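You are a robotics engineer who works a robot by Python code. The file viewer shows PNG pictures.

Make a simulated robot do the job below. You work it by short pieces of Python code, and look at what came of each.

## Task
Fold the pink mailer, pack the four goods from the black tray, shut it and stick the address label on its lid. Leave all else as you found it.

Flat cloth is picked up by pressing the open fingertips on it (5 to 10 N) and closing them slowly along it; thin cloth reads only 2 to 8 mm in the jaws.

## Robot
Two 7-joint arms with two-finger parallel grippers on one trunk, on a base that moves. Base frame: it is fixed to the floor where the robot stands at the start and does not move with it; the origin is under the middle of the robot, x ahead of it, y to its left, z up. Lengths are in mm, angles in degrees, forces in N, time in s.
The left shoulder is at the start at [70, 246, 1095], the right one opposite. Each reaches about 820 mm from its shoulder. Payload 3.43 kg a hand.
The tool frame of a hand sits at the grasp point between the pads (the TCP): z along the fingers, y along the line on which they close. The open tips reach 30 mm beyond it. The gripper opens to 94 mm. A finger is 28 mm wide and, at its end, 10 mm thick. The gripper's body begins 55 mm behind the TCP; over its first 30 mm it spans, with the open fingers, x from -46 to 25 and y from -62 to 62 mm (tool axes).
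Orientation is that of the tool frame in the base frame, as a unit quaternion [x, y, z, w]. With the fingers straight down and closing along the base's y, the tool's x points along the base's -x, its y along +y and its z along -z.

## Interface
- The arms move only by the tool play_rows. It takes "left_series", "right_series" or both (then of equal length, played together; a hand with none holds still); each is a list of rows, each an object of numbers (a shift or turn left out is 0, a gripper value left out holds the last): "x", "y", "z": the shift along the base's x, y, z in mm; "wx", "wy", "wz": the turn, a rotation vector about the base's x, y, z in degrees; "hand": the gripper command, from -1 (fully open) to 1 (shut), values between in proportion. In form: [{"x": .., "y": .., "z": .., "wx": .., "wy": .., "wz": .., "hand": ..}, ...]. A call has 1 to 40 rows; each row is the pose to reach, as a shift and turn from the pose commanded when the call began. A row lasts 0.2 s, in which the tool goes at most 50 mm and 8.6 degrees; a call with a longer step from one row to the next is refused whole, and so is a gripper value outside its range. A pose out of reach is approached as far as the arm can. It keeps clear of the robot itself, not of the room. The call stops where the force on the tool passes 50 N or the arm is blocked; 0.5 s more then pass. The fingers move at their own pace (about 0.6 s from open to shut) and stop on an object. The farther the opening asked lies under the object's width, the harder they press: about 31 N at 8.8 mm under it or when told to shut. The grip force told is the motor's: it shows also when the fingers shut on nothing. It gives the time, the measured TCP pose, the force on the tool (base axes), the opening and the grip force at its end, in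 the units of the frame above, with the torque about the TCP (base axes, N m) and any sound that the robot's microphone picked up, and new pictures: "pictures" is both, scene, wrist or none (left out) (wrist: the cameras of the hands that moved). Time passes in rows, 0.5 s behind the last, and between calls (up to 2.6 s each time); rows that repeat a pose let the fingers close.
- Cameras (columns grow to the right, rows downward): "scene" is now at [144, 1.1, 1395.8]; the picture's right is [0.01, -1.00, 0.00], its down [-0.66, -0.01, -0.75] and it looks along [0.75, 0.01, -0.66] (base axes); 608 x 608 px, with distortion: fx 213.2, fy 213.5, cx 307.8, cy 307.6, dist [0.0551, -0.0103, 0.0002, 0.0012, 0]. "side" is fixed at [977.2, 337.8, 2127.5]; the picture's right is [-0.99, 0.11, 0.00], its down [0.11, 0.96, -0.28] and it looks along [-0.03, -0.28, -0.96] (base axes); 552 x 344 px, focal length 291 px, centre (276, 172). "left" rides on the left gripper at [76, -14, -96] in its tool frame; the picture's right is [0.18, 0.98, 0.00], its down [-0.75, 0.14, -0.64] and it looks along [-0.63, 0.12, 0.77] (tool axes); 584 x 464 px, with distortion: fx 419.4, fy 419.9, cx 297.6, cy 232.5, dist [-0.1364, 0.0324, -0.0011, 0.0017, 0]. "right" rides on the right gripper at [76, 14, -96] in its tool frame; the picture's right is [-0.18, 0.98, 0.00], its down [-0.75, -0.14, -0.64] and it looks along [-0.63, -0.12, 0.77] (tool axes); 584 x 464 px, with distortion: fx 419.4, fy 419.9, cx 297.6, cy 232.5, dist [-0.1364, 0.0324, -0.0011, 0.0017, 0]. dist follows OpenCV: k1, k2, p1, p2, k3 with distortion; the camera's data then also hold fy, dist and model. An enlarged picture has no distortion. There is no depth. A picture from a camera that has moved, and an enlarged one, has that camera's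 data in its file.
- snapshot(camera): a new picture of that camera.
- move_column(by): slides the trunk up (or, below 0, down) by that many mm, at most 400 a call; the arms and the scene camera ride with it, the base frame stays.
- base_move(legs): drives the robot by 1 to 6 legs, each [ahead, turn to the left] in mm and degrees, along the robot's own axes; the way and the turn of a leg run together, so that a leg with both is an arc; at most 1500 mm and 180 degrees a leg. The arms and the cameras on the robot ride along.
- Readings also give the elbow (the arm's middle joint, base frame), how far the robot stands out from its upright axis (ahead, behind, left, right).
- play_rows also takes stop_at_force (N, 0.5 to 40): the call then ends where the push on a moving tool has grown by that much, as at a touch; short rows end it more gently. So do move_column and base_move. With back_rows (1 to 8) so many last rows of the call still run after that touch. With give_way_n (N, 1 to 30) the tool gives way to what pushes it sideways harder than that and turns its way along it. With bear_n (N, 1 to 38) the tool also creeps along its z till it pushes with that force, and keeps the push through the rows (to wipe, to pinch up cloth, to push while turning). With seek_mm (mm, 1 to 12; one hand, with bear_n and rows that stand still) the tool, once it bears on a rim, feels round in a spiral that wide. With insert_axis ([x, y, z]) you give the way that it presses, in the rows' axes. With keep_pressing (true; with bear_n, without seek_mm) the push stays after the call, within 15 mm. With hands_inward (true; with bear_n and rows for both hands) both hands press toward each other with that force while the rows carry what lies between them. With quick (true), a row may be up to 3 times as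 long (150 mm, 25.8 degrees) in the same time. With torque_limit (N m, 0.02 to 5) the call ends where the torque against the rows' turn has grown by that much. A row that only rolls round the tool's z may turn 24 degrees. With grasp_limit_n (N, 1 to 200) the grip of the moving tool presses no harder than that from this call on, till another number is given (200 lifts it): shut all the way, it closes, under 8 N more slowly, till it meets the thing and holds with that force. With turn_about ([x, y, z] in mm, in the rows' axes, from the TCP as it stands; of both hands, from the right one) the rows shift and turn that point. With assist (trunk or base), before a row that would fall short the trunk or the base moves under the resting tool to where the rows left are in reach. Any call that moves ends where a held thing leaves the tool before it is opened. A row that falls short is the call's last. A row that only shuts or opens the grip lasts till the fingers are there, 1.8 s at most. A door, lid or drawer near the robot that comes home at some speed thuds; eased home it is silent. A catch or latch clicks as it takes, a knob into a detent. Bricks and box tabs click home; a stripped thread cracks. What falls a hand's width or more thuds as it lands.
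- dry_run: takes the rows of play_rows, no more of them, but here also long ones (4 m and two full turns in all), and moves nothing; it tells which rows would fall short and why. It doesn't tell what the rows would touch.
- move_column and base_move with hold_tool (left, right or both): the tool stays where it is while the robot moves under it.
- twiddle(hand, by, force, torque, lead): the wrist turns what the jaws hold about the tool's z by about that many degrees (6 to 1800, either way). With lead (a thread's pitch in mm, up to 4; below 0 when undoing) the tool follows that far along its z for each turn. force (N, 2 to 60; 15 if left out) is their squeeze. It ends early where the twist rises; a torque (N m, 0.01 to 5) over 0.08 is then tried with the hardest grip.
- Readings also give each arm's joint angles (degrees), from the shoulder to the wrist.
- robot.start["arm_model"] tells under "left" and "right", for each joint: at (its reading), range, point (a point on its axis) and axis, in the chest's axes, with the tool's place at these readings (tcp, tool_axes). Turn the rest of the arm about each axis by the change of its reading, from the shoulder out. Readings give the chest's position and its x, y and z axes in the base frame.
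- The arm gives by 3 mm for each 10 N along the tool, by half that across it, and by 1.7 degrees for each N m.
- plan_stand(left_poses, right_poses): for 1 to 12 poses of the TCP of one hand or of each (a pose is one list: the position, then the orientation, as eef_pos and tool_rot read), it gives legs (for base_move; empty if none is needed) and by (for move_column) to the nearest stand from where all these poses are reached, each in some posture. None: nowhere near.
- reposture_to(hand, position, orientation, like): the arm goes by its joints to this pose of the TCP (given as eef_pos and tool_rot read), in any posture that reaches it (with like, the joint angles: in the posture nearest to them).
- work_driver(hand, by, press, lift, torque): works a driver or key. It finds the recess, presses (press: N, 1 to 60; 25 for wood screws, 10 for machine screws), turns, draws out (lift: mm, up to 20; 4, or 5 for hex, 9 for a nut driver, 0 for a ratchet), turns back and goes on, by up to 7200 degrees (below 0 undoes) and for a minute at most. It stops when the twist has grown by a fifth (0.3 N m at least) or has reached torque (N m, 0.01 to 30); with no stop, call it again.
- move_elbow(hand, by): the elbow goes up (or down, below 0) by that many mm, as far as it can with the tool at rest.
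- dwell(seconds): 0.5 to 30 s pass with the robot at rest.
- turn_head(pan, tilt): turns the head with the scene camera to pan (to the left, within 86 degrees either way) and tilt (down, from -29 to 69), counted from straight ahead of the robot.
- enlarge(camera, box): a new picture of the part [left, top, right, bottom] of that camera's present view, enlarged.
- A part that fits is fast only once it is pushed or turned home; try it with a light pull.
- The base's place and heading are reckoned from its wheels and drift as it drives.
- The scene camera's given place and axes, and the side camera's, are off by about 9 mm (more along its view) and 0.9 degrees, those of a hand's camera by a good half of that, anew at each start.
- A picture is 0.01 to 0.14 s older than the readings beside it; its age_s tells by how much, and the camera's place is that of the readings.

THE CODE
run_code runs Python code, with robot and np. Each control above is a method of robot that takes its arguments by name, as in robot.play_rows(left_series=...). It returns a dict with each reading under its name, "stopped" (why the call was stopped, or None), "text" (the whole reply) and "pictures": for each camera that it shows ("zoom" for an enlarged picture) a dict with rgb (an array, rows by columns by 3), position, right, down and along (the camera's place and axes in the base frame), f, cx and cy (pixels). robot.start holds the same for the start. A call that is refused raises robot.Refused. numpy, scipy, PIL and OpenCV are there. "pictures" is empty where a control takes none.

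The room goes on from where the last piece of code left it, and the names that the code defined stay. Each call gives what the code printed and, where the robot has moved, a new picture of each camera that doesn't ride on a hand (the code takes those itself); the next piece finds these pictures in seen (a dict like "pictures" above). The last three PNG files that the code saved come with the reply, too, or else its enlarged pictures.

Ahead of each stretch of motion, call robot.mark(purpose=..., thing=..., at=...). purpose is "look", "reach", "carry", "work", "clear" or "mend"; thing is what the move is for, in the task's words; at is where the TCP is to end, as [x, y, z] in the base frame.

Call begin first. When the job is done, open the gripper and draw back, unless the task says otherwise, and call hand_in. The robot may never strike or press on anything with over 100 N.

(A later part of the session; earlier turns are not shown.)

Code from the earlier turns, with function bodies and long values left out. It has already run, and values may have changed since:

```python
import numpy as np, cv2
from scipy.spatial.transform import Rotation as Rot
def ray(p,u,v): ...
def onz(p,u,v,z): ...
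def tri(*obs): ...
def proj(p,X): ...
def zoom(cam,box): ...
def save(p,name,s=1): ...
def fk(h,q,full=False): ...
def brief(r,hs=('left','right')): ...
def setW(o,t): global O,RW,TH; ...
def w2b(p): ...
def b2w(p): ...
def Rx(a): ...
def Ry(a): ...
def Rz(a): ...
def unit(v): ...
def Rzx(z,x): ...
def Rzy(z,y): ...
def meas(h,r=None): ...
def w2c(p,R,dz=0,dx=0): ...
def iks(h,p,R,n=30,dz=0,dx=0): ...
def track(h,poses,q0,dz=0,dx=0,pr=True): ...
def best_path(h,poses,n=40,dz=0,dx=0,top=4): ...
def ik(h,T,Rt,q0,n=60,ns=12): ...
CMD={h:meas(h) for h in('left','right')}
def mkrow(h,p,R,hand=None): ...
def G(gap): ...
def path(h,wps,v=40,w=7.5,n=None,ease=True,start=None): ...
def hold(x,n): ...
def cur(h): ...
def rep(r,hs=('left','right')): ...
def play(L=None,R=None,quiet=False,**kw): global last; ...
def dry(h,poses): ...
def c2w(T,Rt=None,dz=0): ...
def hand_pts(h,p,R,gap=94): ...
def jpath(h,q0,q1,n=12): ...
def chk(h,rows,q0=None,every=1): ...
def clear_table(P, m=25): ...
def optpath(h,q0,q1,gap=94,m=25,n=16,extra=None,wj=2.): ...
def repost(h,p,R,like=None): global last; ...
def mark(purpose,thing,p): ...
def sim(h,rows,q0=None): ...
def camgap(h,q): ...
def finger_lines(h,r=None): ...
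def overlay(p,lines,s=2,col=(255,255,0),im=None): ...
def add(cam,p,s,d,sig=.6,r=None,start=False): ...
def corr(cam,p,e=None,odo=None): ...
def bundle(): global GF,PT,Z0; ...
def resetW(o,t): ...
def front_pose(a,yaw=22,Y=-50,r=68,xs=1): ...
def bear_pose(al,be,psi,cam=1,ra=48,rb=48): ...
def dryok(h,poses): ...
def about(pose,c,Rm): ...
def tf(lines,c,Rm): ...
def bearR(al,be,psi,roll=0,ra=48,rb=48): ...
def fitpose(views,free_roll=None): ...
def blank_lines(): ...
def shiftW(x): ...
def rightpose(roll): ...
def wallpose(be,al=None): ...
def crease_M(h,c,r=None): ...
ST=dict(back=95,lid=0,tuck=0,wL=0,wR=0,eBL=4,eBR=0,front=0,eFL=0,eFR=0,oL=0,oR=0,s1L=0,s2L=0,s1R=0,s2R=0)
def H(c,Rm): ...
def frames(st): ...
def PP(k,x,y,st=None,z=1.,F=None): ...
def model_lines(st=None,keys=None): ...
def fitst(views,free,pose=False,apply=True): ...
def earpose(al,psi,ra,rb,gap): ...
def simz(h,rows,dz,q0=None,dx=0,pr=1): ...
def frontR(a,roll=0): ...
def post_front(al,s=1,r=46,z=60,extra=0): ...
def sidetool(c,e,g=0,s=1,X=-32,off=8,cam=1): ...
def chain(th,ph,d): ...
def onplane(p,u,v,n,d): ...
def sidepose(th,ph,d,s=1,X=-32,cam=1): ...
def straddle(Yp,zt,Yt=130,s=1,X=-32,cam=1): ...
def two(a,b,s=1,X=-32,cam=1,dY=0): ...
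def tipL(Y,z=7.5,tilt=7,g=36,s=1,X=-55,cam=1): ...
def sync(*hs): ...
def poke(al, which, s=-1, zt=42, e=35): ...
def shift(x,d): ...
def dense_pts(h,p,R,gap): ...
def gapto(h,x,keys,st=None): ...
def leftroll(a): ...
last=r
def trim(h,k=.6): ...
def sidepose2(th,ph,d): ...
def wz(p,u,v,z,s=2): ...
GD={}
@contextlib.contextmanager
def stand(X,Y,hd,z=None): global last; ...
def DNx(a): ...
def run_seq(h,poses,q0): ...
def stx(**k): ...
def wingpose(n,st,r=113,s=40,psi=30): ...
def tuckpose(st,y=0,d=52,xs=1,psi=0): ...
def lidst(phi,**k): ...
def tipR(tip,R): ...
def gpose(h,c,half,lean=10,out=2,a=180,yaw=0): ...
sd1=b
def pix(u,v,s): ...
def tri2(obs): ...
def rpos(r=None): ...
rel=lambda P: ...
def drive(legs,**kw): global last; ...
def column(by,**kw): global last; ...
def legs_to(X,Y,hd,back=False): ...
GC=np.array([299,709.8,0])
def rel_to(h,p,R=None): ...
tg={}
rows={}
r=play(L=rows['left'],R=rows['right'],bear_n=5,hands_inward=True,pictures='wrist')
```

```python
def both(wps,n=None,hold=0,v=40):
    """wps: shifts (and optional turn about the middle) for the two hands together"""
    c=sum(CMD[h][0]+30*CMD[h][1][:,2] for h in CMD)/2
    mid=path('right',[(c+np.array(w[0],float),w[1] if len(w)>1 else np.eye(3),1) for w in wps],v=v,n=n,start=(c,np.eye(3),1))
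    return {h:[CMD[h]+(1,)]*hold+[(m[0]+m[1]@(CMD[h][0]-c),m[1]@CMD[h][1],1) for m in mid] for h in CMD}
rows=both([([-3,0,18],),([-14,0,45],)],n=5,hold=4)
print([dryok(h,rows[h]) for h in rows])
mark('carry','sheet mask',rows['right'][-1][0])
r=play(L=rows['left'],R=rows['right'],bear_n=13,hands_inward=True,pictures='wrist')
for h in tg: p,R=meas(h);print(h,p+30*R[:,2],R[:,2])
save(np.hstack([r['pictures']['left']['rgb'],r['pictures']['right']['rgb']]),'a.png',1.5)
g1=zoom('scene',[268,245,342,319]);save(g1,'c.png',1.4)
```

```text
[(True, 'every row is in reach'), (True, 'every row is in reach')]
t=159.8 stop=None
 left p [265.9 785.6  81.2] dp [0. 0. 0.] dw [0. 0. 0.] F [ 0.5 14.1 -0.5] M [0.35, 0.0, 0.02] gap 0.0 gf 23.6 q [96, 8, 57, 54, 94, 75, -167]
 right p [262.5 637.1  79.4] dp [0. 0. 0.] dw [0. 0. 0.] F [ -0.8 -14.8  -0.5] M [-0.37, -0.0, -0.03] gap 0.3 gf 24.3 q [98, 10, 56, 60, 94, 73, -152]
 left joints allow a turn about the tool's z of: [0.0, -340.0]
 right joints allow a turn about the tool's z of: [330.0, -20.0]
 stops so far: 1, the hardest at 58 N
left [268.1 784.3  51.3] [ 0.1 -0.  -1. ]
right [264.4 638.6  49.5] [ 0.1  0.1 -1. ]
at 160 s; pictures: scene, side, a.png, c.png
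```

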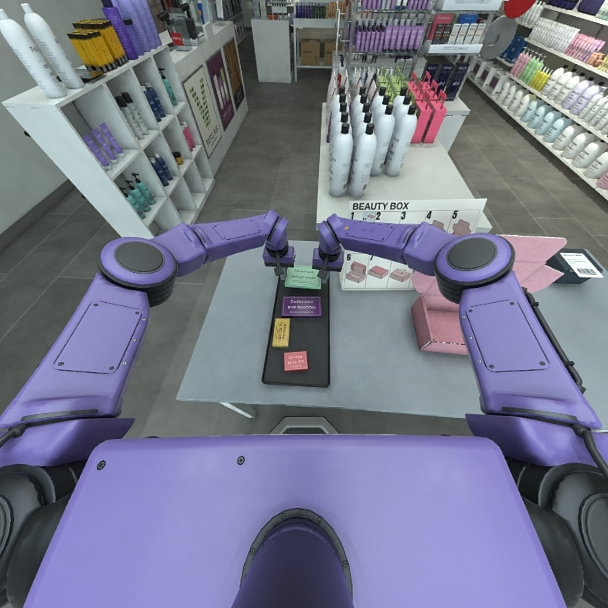

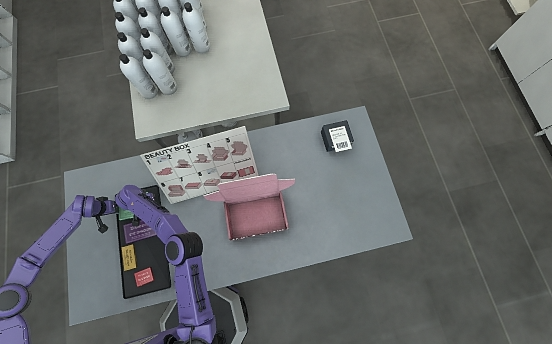

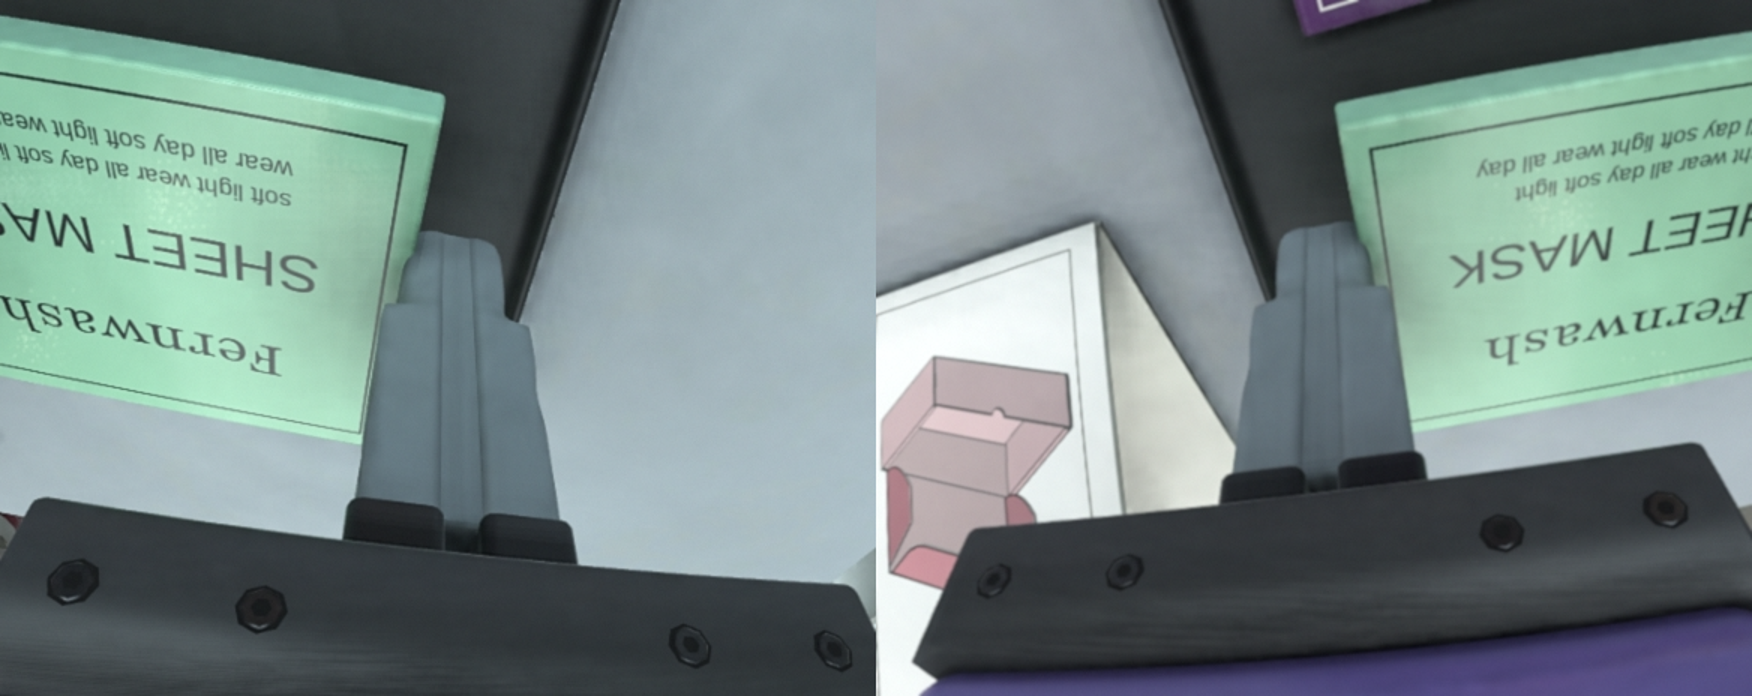

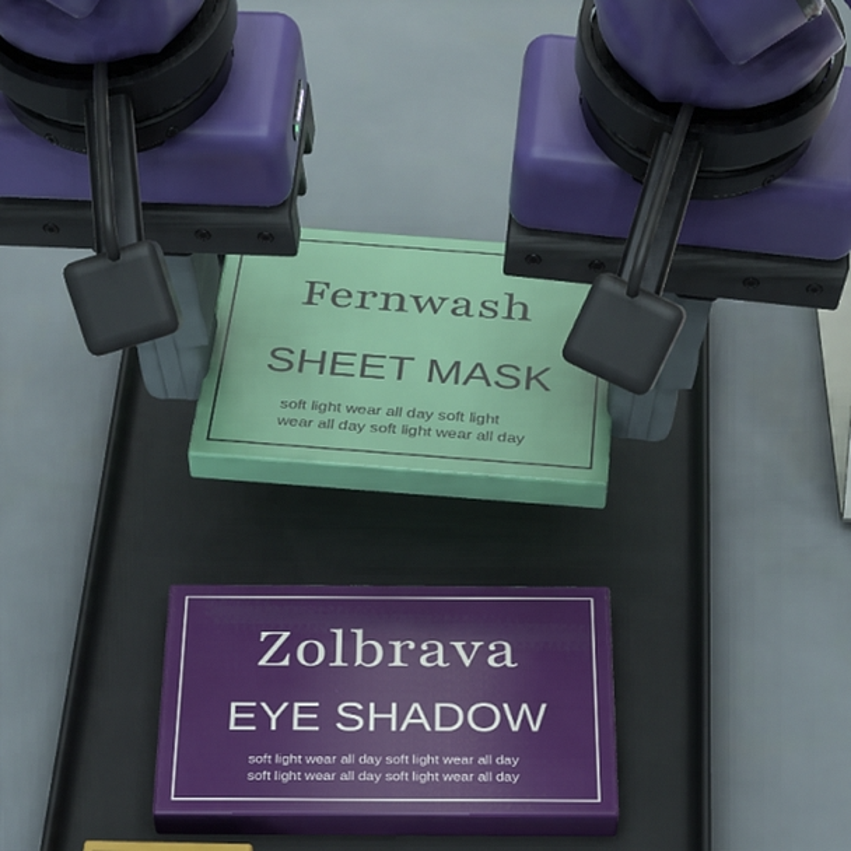

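```python
x=fitst([('side',sd1,2,[(('wL',279,182),(176,274)),(('wR',279,-182),(878,146)),(('wR',304,-114.5),(747,151)),(('wL',304,114.5),(298,236)),(('base',78,117),(370,346)),(('base',78,-117),(755,270)),(('front',-156,122),(384,612)),(('front',-156,-122),(826,526))])],['lid'],pose=True,apply=False)
BOX=x[1:]
rp=rpos();c=sum(CMD[h][0]+30*CMD[h][1][:,2] for h in CMD)/2
t=np.array([rp[0],rp[1],0])+Rz(rp[2])@[450,0,125]
rows=both([((t-c)*[.45,.45,.62],Rz(2.3)),(t-c,Rz(5))],v=32)
print(t,[dryok(h,rows[h]) for h in rows])
mark('carry','sheet mask',rows['right'][-1][0])
r=play(L=rows['left'],R=rows['right'],bear_n=13,hands_inward=True)
```

```text
{'lid': -2.4} [126.7 194.7  -0.1] res [ 1.   0.7 -0.5 -1.4  0.9  0.2  0.9  0.1 -0.4 -0.2  0.2  0.7 -0.9  0.5 -1.5 -0.3]
[ 84.7 697.6 125. ] [(True, 'every row is in reach'), (True, 'every row is in reach')]
t=162.0 stop=None
 left p [ 75.9 769.9 153.5] dp [0. 0. 0.] dw [0. 0. 0.] F [-1.4 13.7 -0.3] M [0.36, 0.04, 0.05] gap 0.0 gf 24.3 q [119, 30, 57, 112, 84, 72, -127]
 right p [ 88.2 621.9 154.7] dp [0. 0. 0.] dw [0. 0. 0.] F [  0.8 -13.2   0.4] M [-0.33, -0.0, 0.03] gap 0.3 gf 24.6 q [120, 29, 56, 112, 87, 71, -127]
 left joints allow a turn about the tool's z of: [40.0, -300.0]
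 right joints allow a turn about the tool's z of: [300.0, -40.0]
 stops so far: 1, the hardest at 58 N
at 162 s; pictures: scene, side
```

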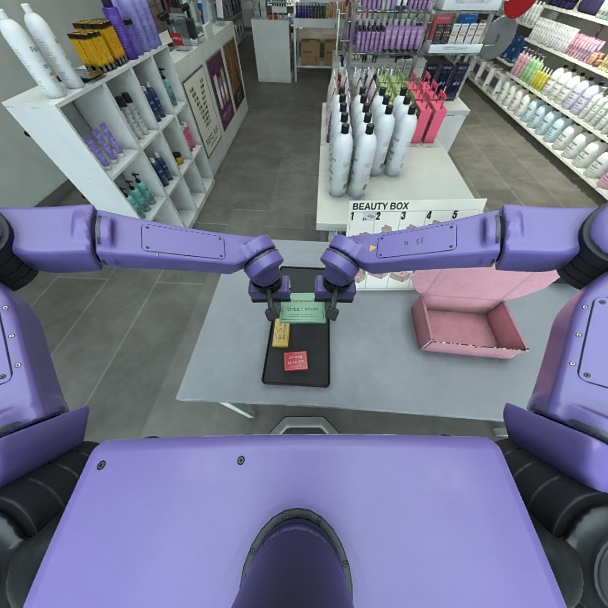

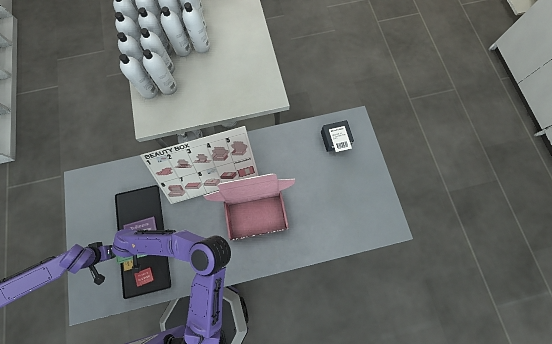

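```python
lg=legs_to(-395,203,0,back=True);print(lg)
mark('carry','sheet mask',[55,130,155]);r=drive(lg)
```

```text
[[0, np.float64(80.8483985481896)], [np.float64(-455.08747295501934), 0], [0, np.float64(-86.0218621247254)]]
t=175.1 stop=None
 left p [ 58.3 307.2 154.2] dp [0. 0. 0.] dw [-0. -0.  0.] F [ 0.2 13.   0.1] M [0.3, 0.01, 0.08] gap 0.0 gf 24.3 q [119, 30, 57, 112, 85, 72, -128]
 right p [ 64.8 158.6 155.5] dp [0. 0. 0.] dw [0. 0. 0.] F [  0.1 -12.9  -0.7] M [-0.36, -0.0, 0.0] gap 0.3 gf 24.1 q [120, 28, 56, 112, 87, 71, -127]
 stops so far: 1, the hardest at 58 N
stand [-380.4  206.7    2.9]
at 175 s; pictures: scene, side
```

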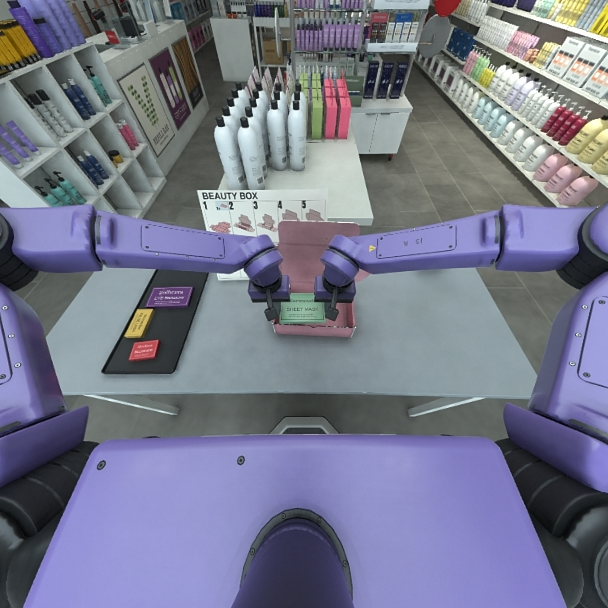

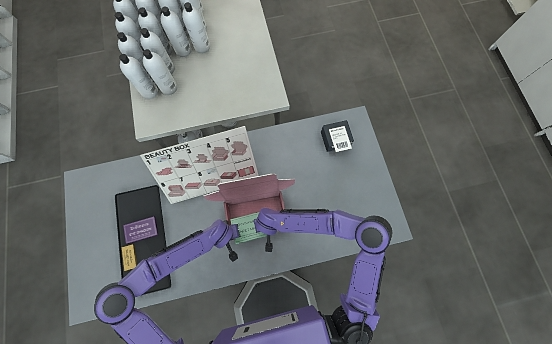

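```python
sc=zoom('scene',[255,215,380,345]);save(sc,'a.png',1.7)
st_=zoom('scene',[98,262,214,380]);save(st_,'b.png',1.7)
wl=robot.snapshot(camera='left')['pictures']['left'];wr=robot.snapshot(camera='right')['pictures']['right']
save(np.hstack([wl['rgb'],wr['rgb']]),'c.png',1.5)
```

```text
at 175 s; pictures: a.png, b.png, c.png
```

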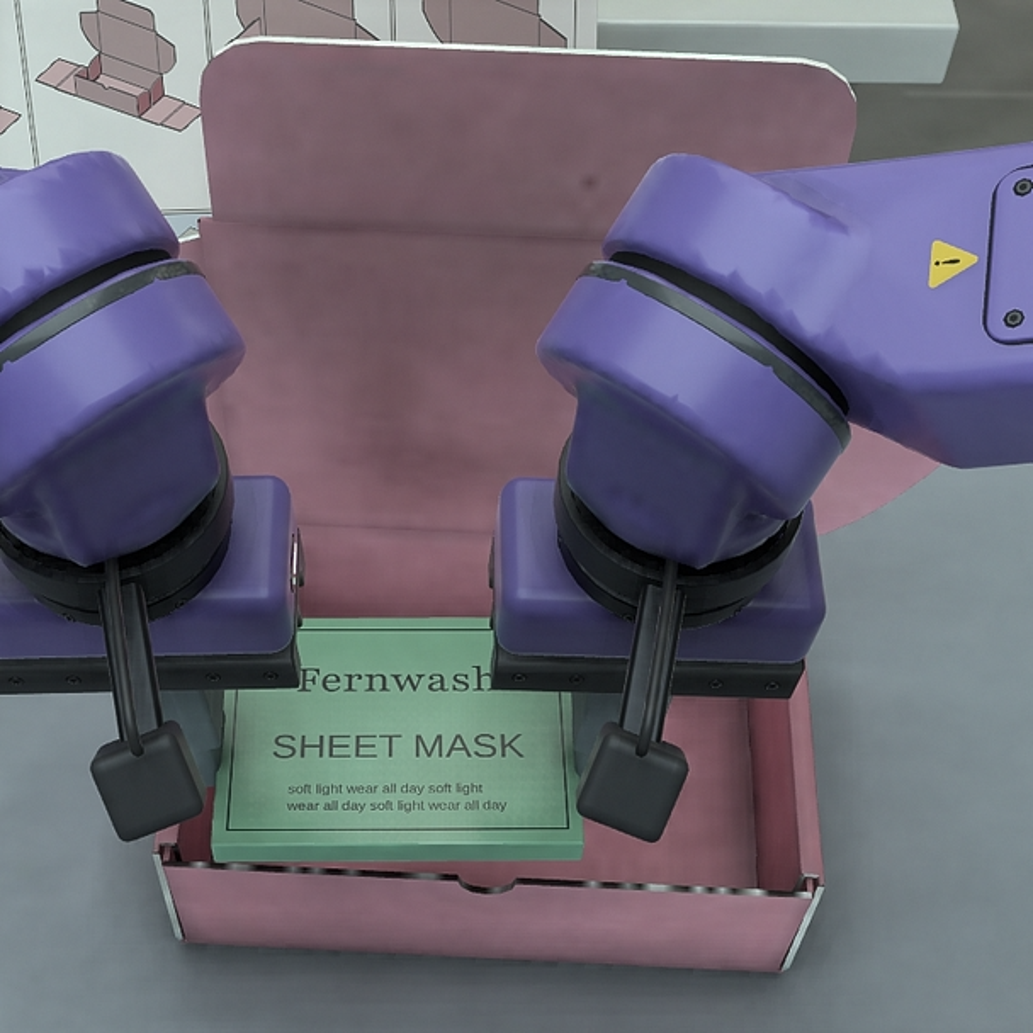

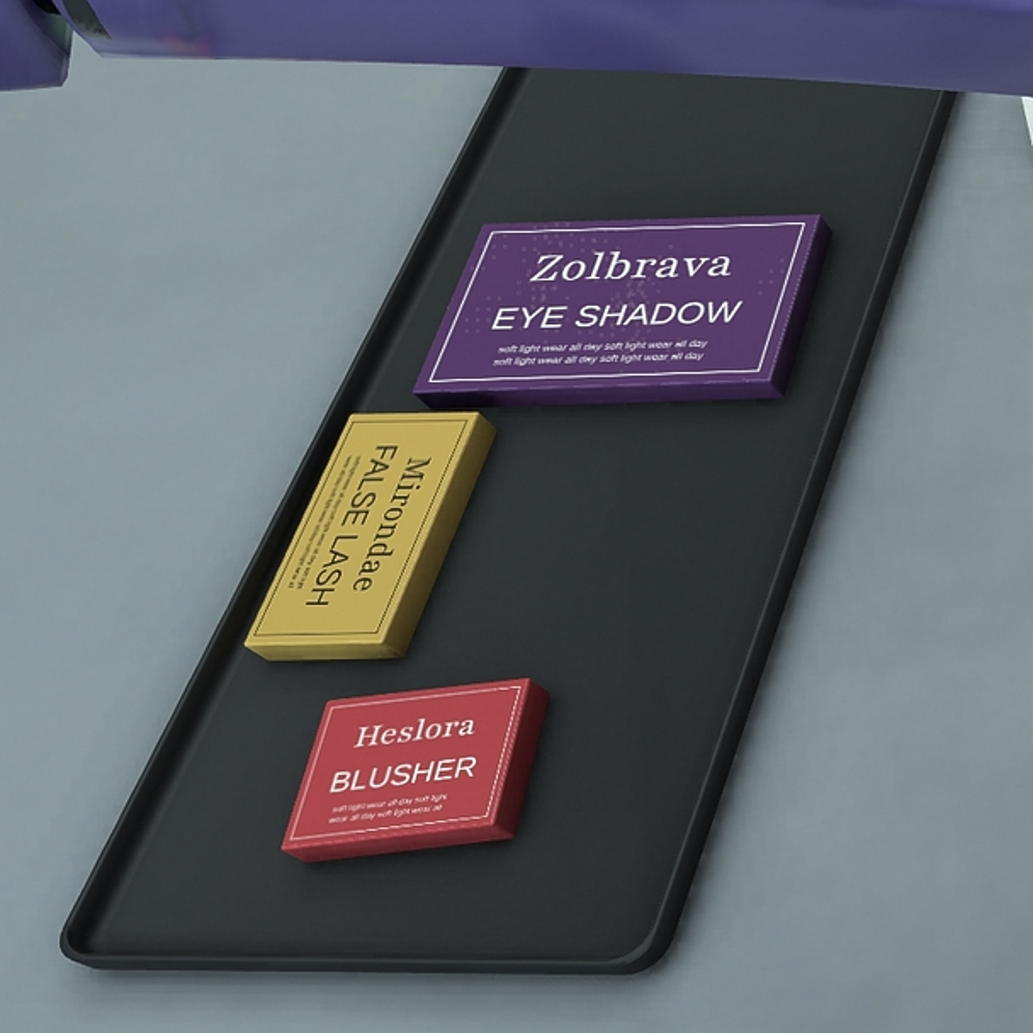

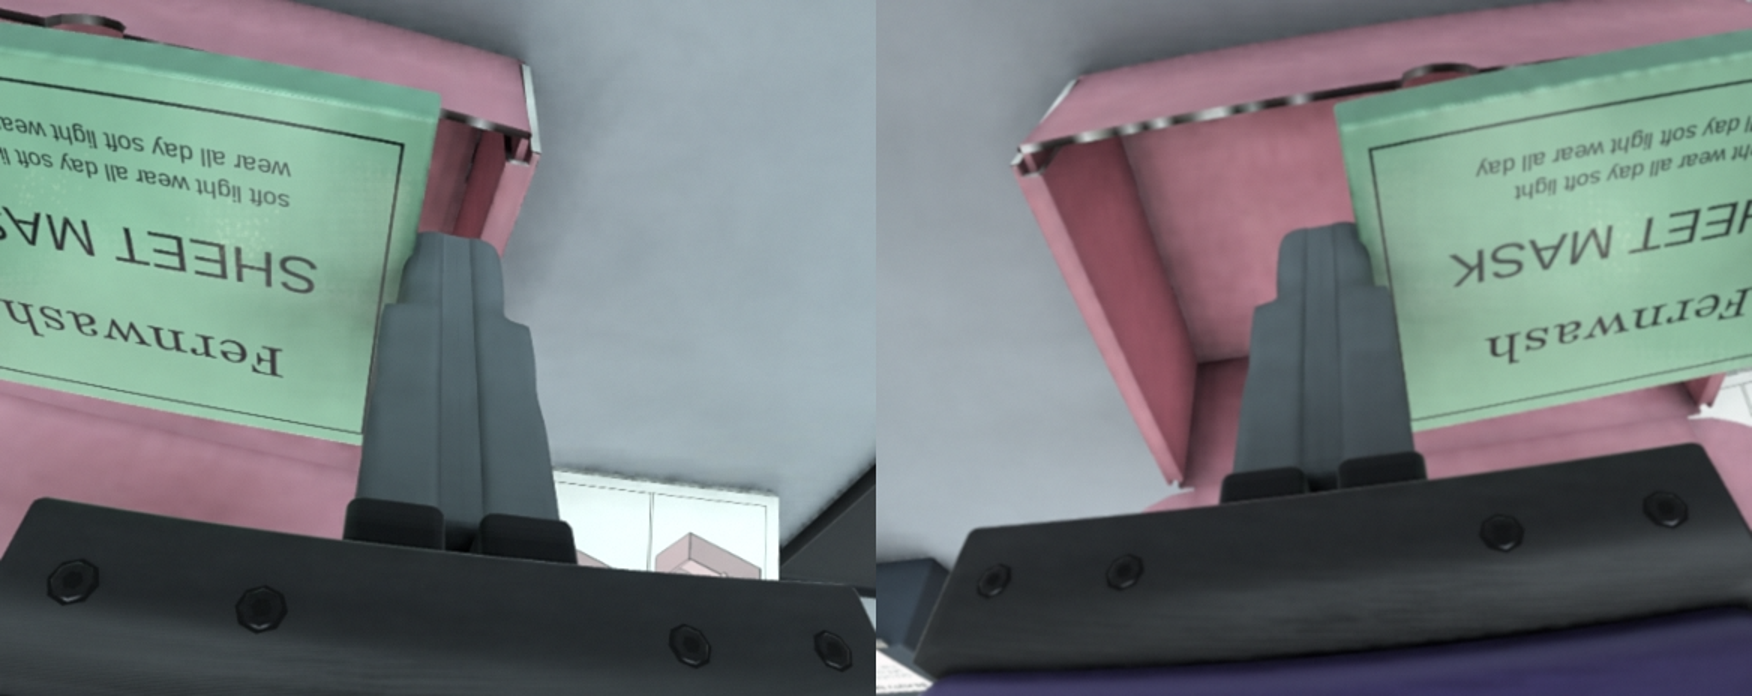

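```python
V=[('scene',sc,1.7,[(('front',-80,122),(184,941)),(('front',-80,-122),(781,971)),(('front',-156,122),(163,865)),(('front',-156,-122),(812,897)),(('lid',310.5,114.5),(200,219))]),
   ('left',wl,1.5,[(('front',-80,122),(522,64)),(('front',-156,122),(530,134))]),('right',wr,1.5,[(('front',-80,-122),(201,76)),(('front',-156,-122),(144,150))])]
x=fitst(V,['front'],pose=True,apply=False);print('was',BOX)
A=corr('scene',st_)
GT={'purple':(((483,215),(820,214),(768,383),(413,393)),((832,231),(782,398),(428,408))),'yellow':(((349,414),(478,412),(387,643),(244,644)),((496,429),(404,658),(261,660))),'red':(((327,700),(531,678),(496,826),(281,848)),((550,693),(514,838),(302,863)))}
GB={}
for k,(top,bot) in GT.items():
    b=np.array([wz(A,*a,3.7,1.7) for a in bot]);zs=np.arange(10,25,.25);z=zs[np.argmin([np.abs(np.array([wz(A,*a,z,1.7) for a in top[1:]])[:,:2]-b[:,:2]).sum() for z in zs])]
    t=np.array([wz(A,*a,z,1.7) for a in top]);GB[k]=[w2b(q) for q in t];print(k,z,t.mean(0),t[:,:2].tolist().__repr__()[:0],np.round(np.linalg.norm(t-np.roll(t,1,0),axis=1),1),GD[k].mean(0))
shiftW(x[1:]);ST['front']=x[0];print(rpos())
for k in GB:
    t=np.array([b2w(q) for q in GB[k]]);e=t[0]+t[1]-t[2]-t[3];f=t[0]+t[3]-t[1]-t[2];print(k,t.mean(0),'yaw',np.degrees(np.arctan2(e[1],e[0])).round(1),np.degrees(np.arctan2(-f[0],f[1])).round(1))
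for h in CMD: p,R=meas(h);print(h,p+30*R[:,2],R[:,0],R[:,2])
```

```text
{'front': 86.9} [123.1 197.6  -0.6] res [ 1.9 -1.  -4.   1.7 -0.1 -2.3 -1.1  1.   2.2 -2.2 -2.7 -4.5 -0.4 -1.8  5.3  0.4 -0.3  1. ]
was [126.6 194.7  -0.1]
purple 15.25 [163.7 711.7  15.2]  [ 89.  140.   84.9 137.5] [168.4 707.2  14.5]
yellow 16.0 [ 55.5 766.   16. ]  [98.6 49.6 99.2 51.2] [ 61.5 762.8  15.5]
red 15.75 [-36.  707.7  15.8]  [54.9 69.6 55.8 70.3] [-30.4 704.3  16.5]
[-503.5    4.2    3.4]
purple [ 35.5 514.6  15.2] yaw 6.7 5.0
yellow [-73.2 567.8  16. ] yaw 5.8 4.5
red [-164.2  508.5   15.8] yaw 11.6 10.4
left [-63.7 107.6 124.3] [-1.  -0.1 -0.1] [ 0.1 -0.  -1. ]
right [-56.1 -37.8 125.6] [-1.  -0.1 -0.1] [ 0.1  0.1 -1. ]
at 175 s; pictures: none, as the robot has not moved
```

```python
c=sum(CMD[h][0]+30*CMD[h][1][:,2] for h in CMD)/2
rows=both([(np.array([-10,6,118])-c,Rz(-2.6)),(np.array([4,0,85])-c,Rz(-3.4)),(np.array([4,0,18])-c,Rz(-3.4)),(np.array([4,0,6.5])-c,Rz(-3.4))],v=24)
for h in rows: print(dryok(h,rows[h]),min(gapto(h,x,['lid','front','iL','iR','spL' if 0 else 'oL','oR','back']) for x in rows[h]))
mark('carry','sheet mask',rows['right'][-1][0])
r=play(L=rows['left'],R=rows['right'],bear_n=13,hands_inward=True,pictures='wrist')
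for h in tg: p,R=meas(h);print(h,p+30*R[:,2],R[:,2])
save(np.hstack([r['pictures']['left']['rgb'],r['pictures']['right']['rgb']]),'a.png',1.5)
```

```text
(True, 'every row is in reach') (8, 'iL')
(True, 'every row is in reach') (9, 'iR')
t=177.5 stop=None
 left p [ 3.4 74.8 36.1] dp [0. 0. 0.] dw [0. 0. 0.] F [-0.1 11.4 -0.4] M [0.33, 0.02, 0.01] gap 0.0 gf 24.2 q [100, 15, 55, 87, 83, 64, -133]
 right p [  2.  -73.3  36.9] dp [0. 0. 0.] dw [0. 0. 0.] F [ -1.1 -11.4  -0.1] M [-0.3, 0.04, -0.04] gap 0.3 gf 23.9 q [104, 26, 50, 97, 82, 60, -129]
 left joints allow a turn about the tool's z of: [30.0, -310.0]
 right joints allow a turn about the tool's z of: [360.0, -40.0]
 stops so far: 1, the hardest at 58 N
left [ 5.5 73.4  6.2] [ 0.1 -0.  -1. ]
right [  3.9 -71.6   7. ] [ 0.1  0.1 -1. ]
at 177 s; pictures: scene, side, a.png
```

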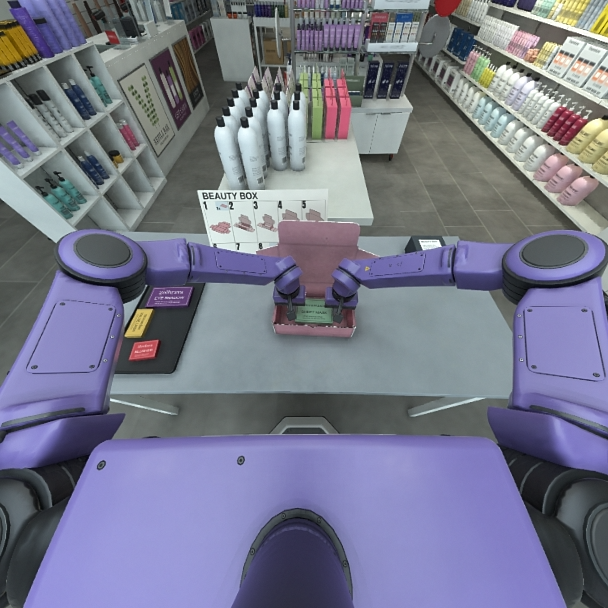

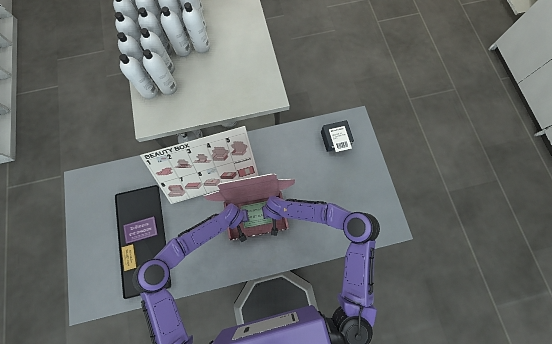

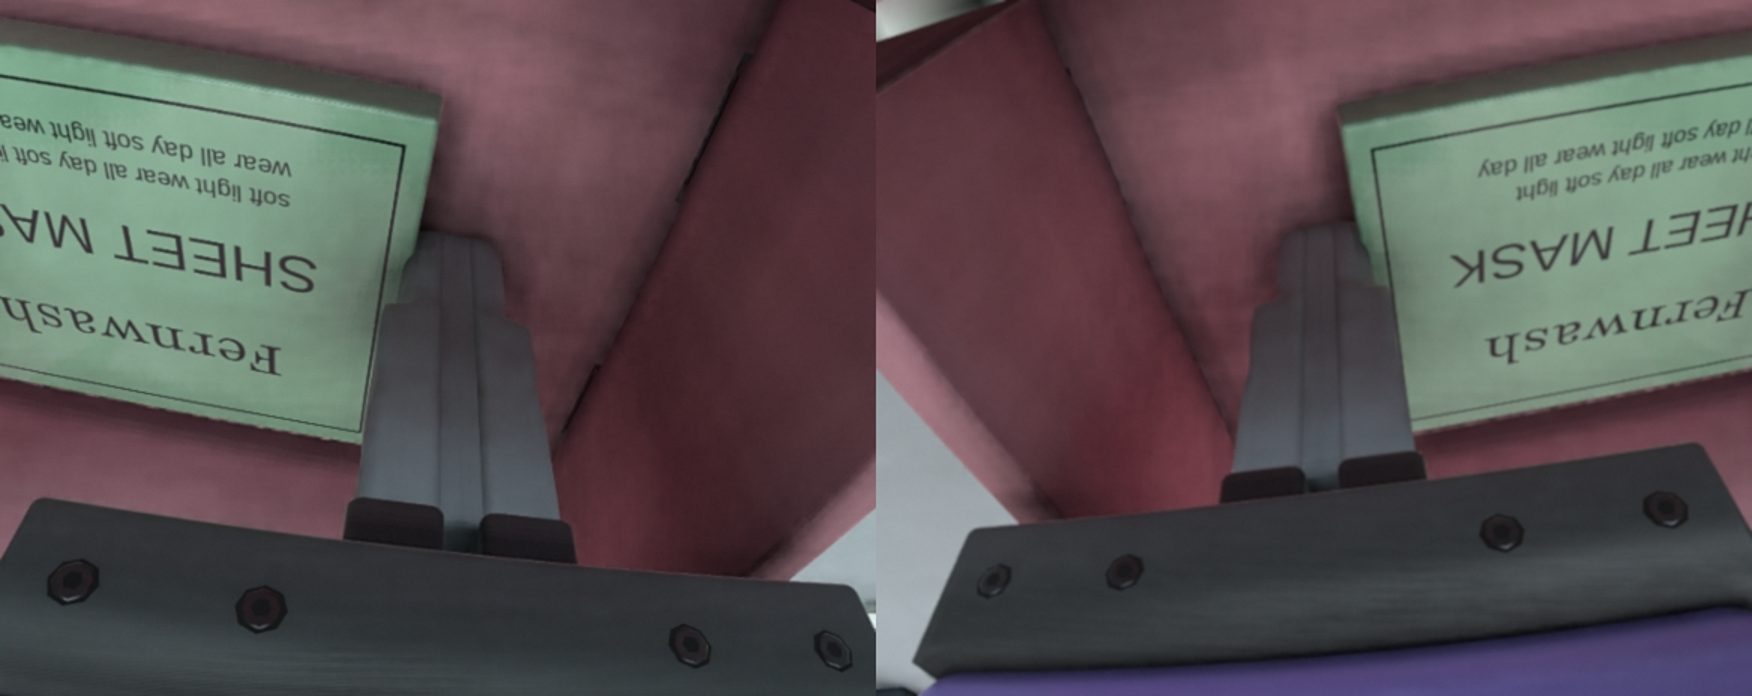

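```python
qL=last['left_joint angles'];qR=last['right_joint angles'];print(b2w(last['chest position']))
def gp(c,yaw,a=-90,z=5.,lx=0,ly=0): return tipR([c[0],c[1],z],Rz(yaw)@Rx(lx)@Ry(-ly)@DNx(a))
GP={k:np.array([b2w(q) for q in GB[k]]).mean(0) for k in GB}
print('L');run_seq('left',[('up',*gp([0,80],0,180,110)),('mid',*gp([10,300],0,-130,110)),('purple',*gp(GP['purple'],5.5)),('mid',*gp([-20,300],0,-90,120)),('box',*gp([6,0],0,z=15)),('mid',*gp([-50,300],0,-90,120)),('red',*gp(GP['red'],11)),('mid',*gp([-50,300],0,-90,120)),('box',*gp([6,50],0,z=27)),('mid',*gp([-50,300],0,-45,120)),('yellow',*gp(GP['yellow'],5,0)),('mid',*gp([-50,300],0,-45,120)),('box',*gp([6,-38],0,z=27))],qL)
for psi in (0,25,45):
  for xs in (1,-1):
    print('R tuck psi',psi,'xs',xs,tuckpose(lidst(95),psi=psi,xs=xs)[1][:,0])
    q0=np.array(qR,float);q0[6]=-40 if xs>0 else 140
    run_seq('right',[(str(t),*tuckpose(lidst(95,tuck=t),psi=psi,xs=xs)) for t in(0,35,70,108)],q0)
```

```text
[-506.7    5.   363.5]
L
   up [ 111.   17.   59.   89.   89.   80. -144.] err 0 j4max 89 cam 117 elbow [-185.  333.  449.]
   mid [ 113.   48.   55.   95.   80.   85. -118.] err 0 j4max 97 cam 117 elbow [-264.  467.  430.]
   purple [  93.   53.   57.   60.   86.   77. -107.] err 0 j4max 94 cam 117 elbow [-271.  483.  358.]
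   mid [111.  55.  61. 103.  72.  90. -76.] err 0 j4max 103 cam 117 elbow [-287.  489.  417.]
   box [ 87.   5.  72.  72.  69.  85. -51.] err 0 j4max 103 cam 117 elbow [-162.  271.  340.]
   mid [108.  61.  65. 111.  67.  94. -75.] err 0 j4max 111 cam 117 elbow [-308.  505.  402.]
   red [100.  96.  58. 110.  57.  82. -91.] err 0 j4max 116 cam 117 elbow [-475.  545.  347.]
   mid [105.  62.  69. 111.  64.  96. -76.] err 0 j4max 116 cam 117 elbow [-309.  507.  394.]
   box [ 87.  15.  74.  81.  65.  87. -53.] err 0 j4max 110 cam 117 elbow [-169.  320.  342.]
   mid [102.  62.  72. 111.  63.  98. -31.] err 0 j4max 111 cam 117 elbow [-310.  508.  388.]
   yellow [ 90.  78.  67.  82.  71.  80. -18.] err 0 j4max 110 cam 117 elbow [-383.  537.  352.]
   mid [103.  62.  71. 111.  64.  97. -31.] err 0 j4max 111 cam 117 elbow [-309.  507.  391.]
   box [ 86.  -1.  75.  66.  66.  89. -52.] err 0 j4max 110 cam 117 elbow [-163.  238.  335.]
R tuck psi 0 xs 1 [0. 1. 0.]
   0 [117.  -2.  55.  40.  98. 116. -91.] err 0 j4max 40 cam 117 elbow [-159. -185.  478.]
   35 [125.  21.  67.  96.  68.  83. -37.] err 0 j4max 96 cam 117 elbow [-181. -300.  515.]
   70 [123.  20.  59. 121.  14.  94.  -0.] err 0 j4max 121 cam 117 elbow [-174. -295.  505.]
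   108 [112.  -3.  37. 113. -44. 141.   1.] err 0 j4max 122 cam 117 elbow [-147. -187.  447.]
R tuck psi 0 xs -1 [ 0. -1.  0.]
   0 [117.  -2.  55.  40.  98. 116.  89.] err 0 j4max 40 cam 95 elbow [-159. -185.  478.]
   35 [124.  22.  68.  96.  66.  85. 143.] err 0 j4max 96 cam 97 elbow [-179. -303.  509.]
   70 [ 99.  28.  79. 121.  -7. 110. 155.] err 0 j4max 121 cam 93 elbow [-149. -331.  400.]
   108 [ 65.  27.  79. 113. -81. 119. 149.] err 0 j4max 122 cam 85 elbow [-171. -327.  246.]
R tuck psi 25 xs 1 [0.  0.9 0.4]
   0 [113.  19.  70.  60. 109.  94. -79.] err 0 j4max 60 cam 117 elbow [-154. -289.  464.]
   35 [118.  39.  72. 105.  77.  59. -40.] err 0 j4max 105 cam 117 elbow [-194. -385.  468.]
   70 [109.  45.  66. 129.   4.  63.  -2.] err 0 j4max 129 cam 117 elbow [-197. -410.  425.]
   108 [ 86.  40.  59. 121. -69.  87.   1.] err 0 j4max 130 cam 117 elbow [-175. -387.  334.]
R tuck psi 25 xs -1 [-0.  -0.9 -0.4]
   0 [113.  19.  70.  60. 109.  94. 101.] err 0 j4max 60 cam 107 elbow [-154. -289.  464.]
   35 [117.  40.  73. 105.  76.  59. 140.] err 0 j4max 105 cam 109 elbow [-194. -385.  466.]
   70 [ 80.  49.  94. 129.   1.  70. 155.] err 0 j4max 129 cam 115 elbow [-200. -422.  330.]
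   108 [ 32.  42. 115. 121. -71.  53. 167.] err 0 j4max 130 cam 115 elbow [-277. -403.  174.]
R tuck psi 45 xs 1 [0.1 0.7 0.7]
   0 [104.  32.  79.  69. 119.  79. -78.] err 0 j4max 69 cam 117 elbow [-160. -349.  423.]
   35 [104.  50.  81. 106.  94.  43. -58.] err 0 j4max 106 cam 117 elbow [-206. -426.  411.]
   70 [ 88.  59.  84. 125.  18.  28. -14.] err 0 j4max 125 cam 117 elbow [-233. -458.  355.]
   108 [ 49.  55. 103. 118. -77.  31.  22.] err 0 j4max 126 cam 117 elbow [-260. -447.  244.]
R tuck psi 45 xs -1 [-0.1 -0.7 -0.7]
   0 [104.  32.  79.  69. 119.  79. 102.] err 0 j4max 69 cam 115 elbow [-160. -349.  423.]
   35 [105.  50.  80. 106.  95.  43. 122.] err 0 j4max 106 cam 115 elbow [-206. -426.  413.]
   70 [ 73.  59. 100. 125.  24.  32. 151.] err 0 j4max 125 cam 117 elbow [-238. -458.  318.]
   108 [ 14.  39. 143. 118. -24.   6. 141.] err 0 j4max 126 cam 117 elbow [-332. -399.  139.]
at 177 s; pictures: none, as the robot has not moved
```

```python
from scipy.spatial import cKDTree
def hh(L,R):
    n=max(len(L),len(R));L=L+[L[-1]]*(n-len(L));R=R+[R[-1]]*(n-len(R))
    return round(min(cKDTree(dense_pts('left',a[0],a[1],47*(1-a[2]))).query(dense_pts('right',b[0],b[1],47*(1-b[2])))[0].min() for a,b in zip(L,R)))
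BK=['lid','tuck','wL','wR','front','iL','iR','oL','oR','back']
def mg(h,rows,keys=BK,st=None): return min(gapto(h,x,keys,st) for x in rows)
pL,RL0=CMD['left'];pR,RR0=CMD['right']
a1=[(pL+[0,5,0],RL0,1),(pL+[0,10,3],RL0,1)];b1=[(pR+[0,-5,0],RR0,1),(pR+[0,-10,3],RR0,1)]
a1+=path('left',[(pL+[-2,12,105],RL0,1)],start=a1[-1],v=38,ease=False);b1+=path('right',[(pR+[-2,-12,105],RR0,1)],start=b1[-1],v=38,ease=False)
hv=gp(GP['purple'],5.5,z=42)
a2=path('left',[gp([-5,220],0,-152,112)+(G(40),),gp([25,440],0,-100,85)+(-1,),hv+(-1,)],start=a1[-1],w=8)
b2=path('right',[(np.array([-5,-190,200.]),Ry(-2)@DNx(140),1),(np.array([-10,-280,260.]),Rx(12)@DNx(90),G(20))],start=b1[-1],w=8)
print(len(a1),len(a2),len(b2),hh(a1+a2,b1+b2),mg('left',a1+a2),mg('right',b1+b2),dryok('left',a1+a2),dryok('right',b1+b2))
mark('clear','sheet mask',a1[-1][0]);play(L=a1,R=b1,quiet=True)
mark('reach','eye shadow',hv[0]);r=play(L=a2,R=b2,pictures='wrist');wl=r['pictures']['left'];save(wl,'a.png',1.6)
sc=zoom('scene',[255,215,380,345]);save(sc,'b.png',1.7)
```

```text
5 14 13 54 (7, 'iL') (8, 'iR') (True, 'every row is in reach') (True, 'every row is in reach')
t=182.8 stop=None
 left p [ 33.4 510.1  72.9] dp [-2.1 -4.4  0.9] dw [ 0.2 -0.8 -0.2] F [ 0.7 -0.4 -0.2] M [0.03, 0.01, -0.03] gap 92.8 gf 0.1 q [106, 53, 44, 66, 92, 76, -105]
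 right p [ -11.4 -275.8  259.4] dp [-1.4  4.2 -0.6] dw [-0.1 -0.7  0.1] F [-0.5  0.4 -0.7] M [-0.01, 0.02, 0.02] gap 20.5 gf 0.0 q [141, 66, 43, 106, 90, 94, -84]
 left joints allow a turn about the tool's z of: [60.0, -280.0]
 right joints allow a turn about the tool's z of: [250.0, -80.0]
 stops so far: 1, the hardest at 58 N
at 183 s; pictures: scene, side, a.png, b.png
```

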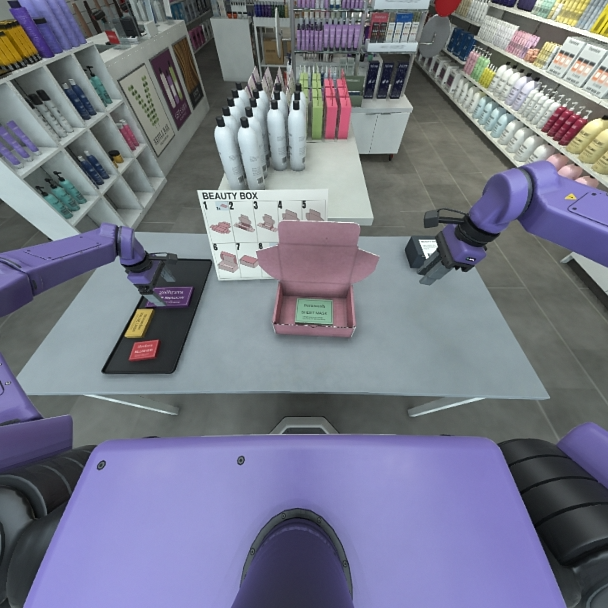

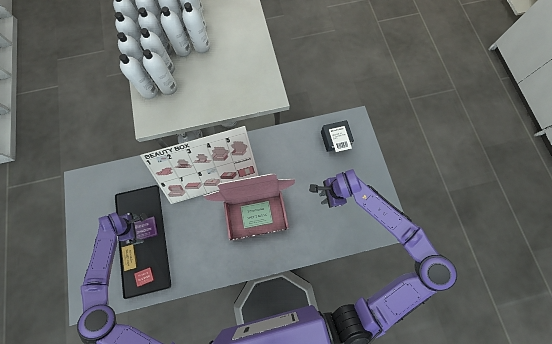

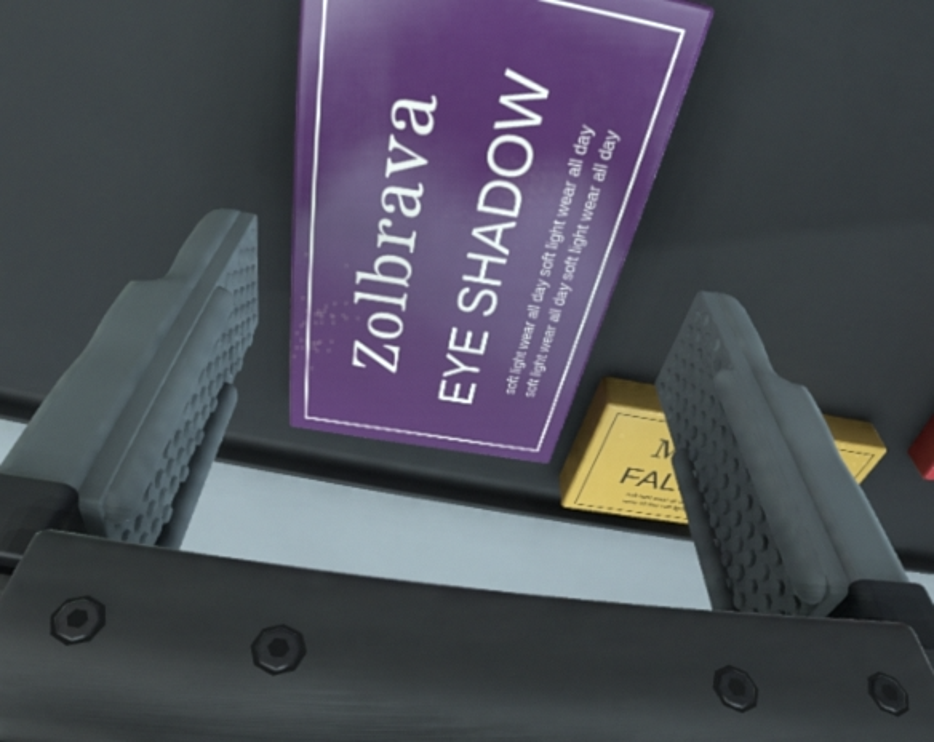

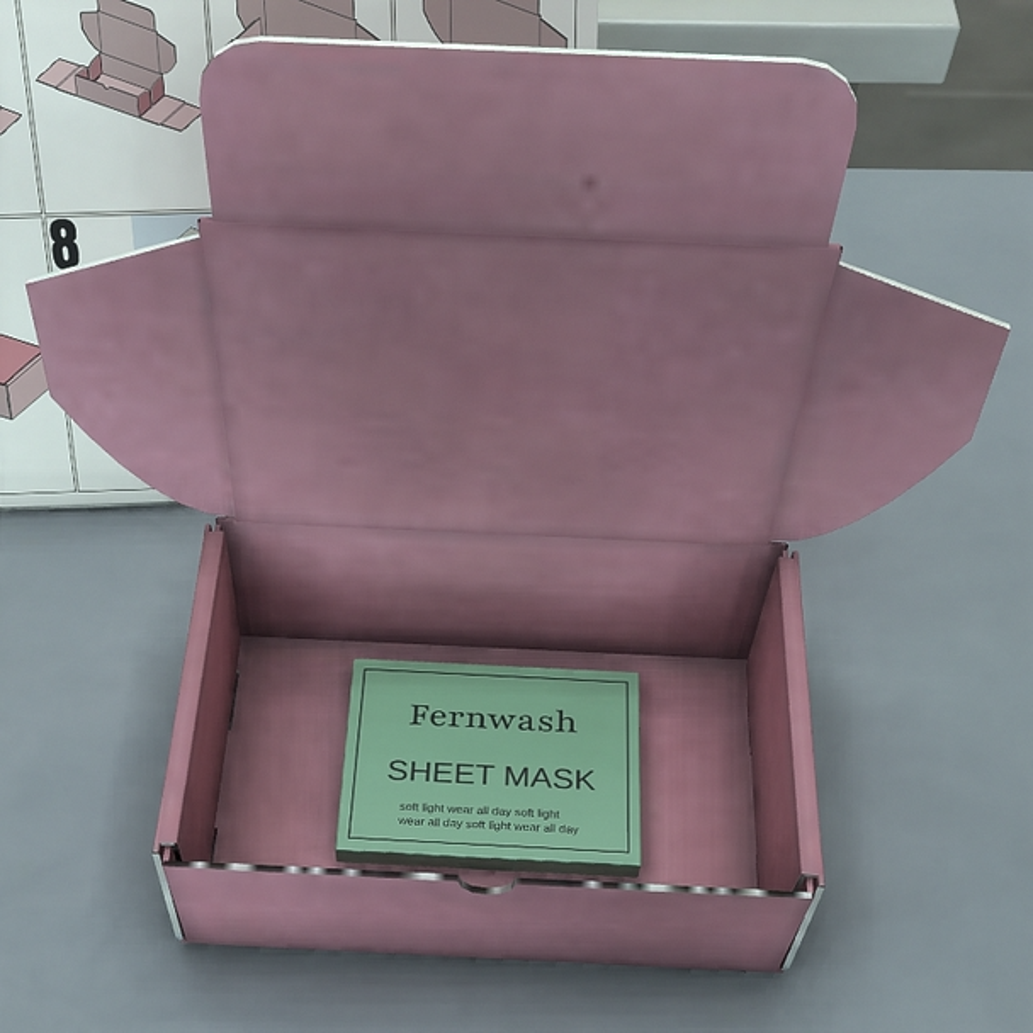

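```python
L_=corr('left',wl);p,R=meas('left')
T=lambda x:R.T@(x-p)
C=[wz(L_,*a,15,1.6) for a in((713,10),(551,463),(289,426),(302,0))];print(C,[T(c) for c in C])
n=R[:,0];print('tips',[T(onplane(L_,*pix(*a,1.6),n,n@p+13)) for a in((256,215),(699,293))])
print('yellow',[wz(L_,*a,16,1.6) for a in((602,402),(561,507),(886,451))],'rim',[wz(L_,*a,12,1.6) for a in((300,452),(560,500),(300,470),(560,521))])
A=corr('scene',sc);print('green',[wz(A,*a,13.5,1.7) for a in((354,659),(638,673),(641,866),(336,849))])
```

```text
[array([  3.4, 444.4,  15. ]), array([-11.5, 580.9,  15. ]), array([ 72.6, 589.9,  15. ]), array([ 84.6, 466.9,  15. ])] [array([62.8, 36.8, 57.2]), array([-74.5,  39. ,  57.5]), array([-75.6, -45.6,  58.8]), array([ 48. , -46.1,  58.4])]
tips [array([ 13. , -47.2,  29. ]), array([13. , 45.5, 28.3])]
yellow [array([-16.2, 550.5,  16. ]), array([-22.3, 599.9,  16. ]), array([-116.1,  543.1,   16. ])] rim [array([ 68.1, 604.2,  12. ]), array([-22.7, 600.9,  12. ]), array([ 67.1, 613.2,  12. ]), array([-27., 612.,  12.])]
green [array([58.1, 63.8, 13.5]), array([ 59.1, -64.8,  13.5]), array([-39.8, -65.9,  13.5]), array([-40.1,  62.8,  13.5])]
at 183 s; pictures: none, as the robot has not moved
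```

```python
def fixcmd(h,k=1.):
    p,R=meas(h);CMD[h]=(CMD[h][0]+k*(p-CMD[h][0]),Rot.from_rotvec(k*Rot.from_matrix(R@CMD[h][1].T).as_rotvec()).as_matrix()@CMD[h][1])
fixcmd('left',.8);fixcmd('right',.7)
c=p+R@np.array([-6,-2.8,0]);t=gp(c,5.9,z=5.7);print(t[0])
mark('reach','eye shadow',t[0])
r=play(L=path('left',[(t[0]+[0,0,20],t[1],-1),t+(-1,)],n=5),stop_at_force=5,pictures='wrist');save(r['pictures']['left'],'a.png',1.4)
if not r['stopped']:
    r=play(L=[t+(G(78.5),)]*2,pictures='wrist');save(r['pictures']['left'],'b.png',1.4)
```

```text
[ 35.7 516.4  35.7]
t=184.8 stop=None
 left p [ 35.7 516.2  35. ] dp [ 0.1 -0.2 -0.7] dw [ 0.2 -0.2 -0.1] F [ 0.5 -0.2 -0.9] M [0.0, 0.03, -0.02] gap 92.8 gf 0.1 q [99, 50, 46, 60, 95, 72, -106]
 right p [ -11.3 -275.7  259.5] dp [-0.3  1.3 -0.1] dw [-0.  -0.2  0. ] F [ 0.3 -0.5  0.2] M [-0.01, 0.04, -0.01] gap 20.5 gf 0.1 q [141, 66, 43, 106, 90, 94, -84]
 left joints allow a turn about the tool's z of: [60.0, -280.0]
 stops so far: 1, the hardest at 58 N
t=185.6 stop=None
 left p [ 35.8 515.7  35.2] dp [ 0.1 -0.6 -0.5] dw [ 0.  -0.2  0.1] F [-0.3  0.2  0.1] M [0.09, 0.0, 0.02] gap 84.7 gf 18.5 q [98, 50, 46, 60, 96, 72, -106]
 right p [ -11.5 -275.8  259.5] dp [-0.5  1.3 -0.1] dw [-0.  -0.2  0. ] F [-0.3 -0.6 -0.5] M [-0.02, -0.02, -0.03] gap 20.5 gf 0.0 q [141, 66, 43, 106, 90, 94, -84]
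 left joints allow a turn about the tool's z of: [60.0, -280.0]
 stops so far: 1, the hardest at 58 N
at 186 s; pictures: scene, side, a.png, b.png
```

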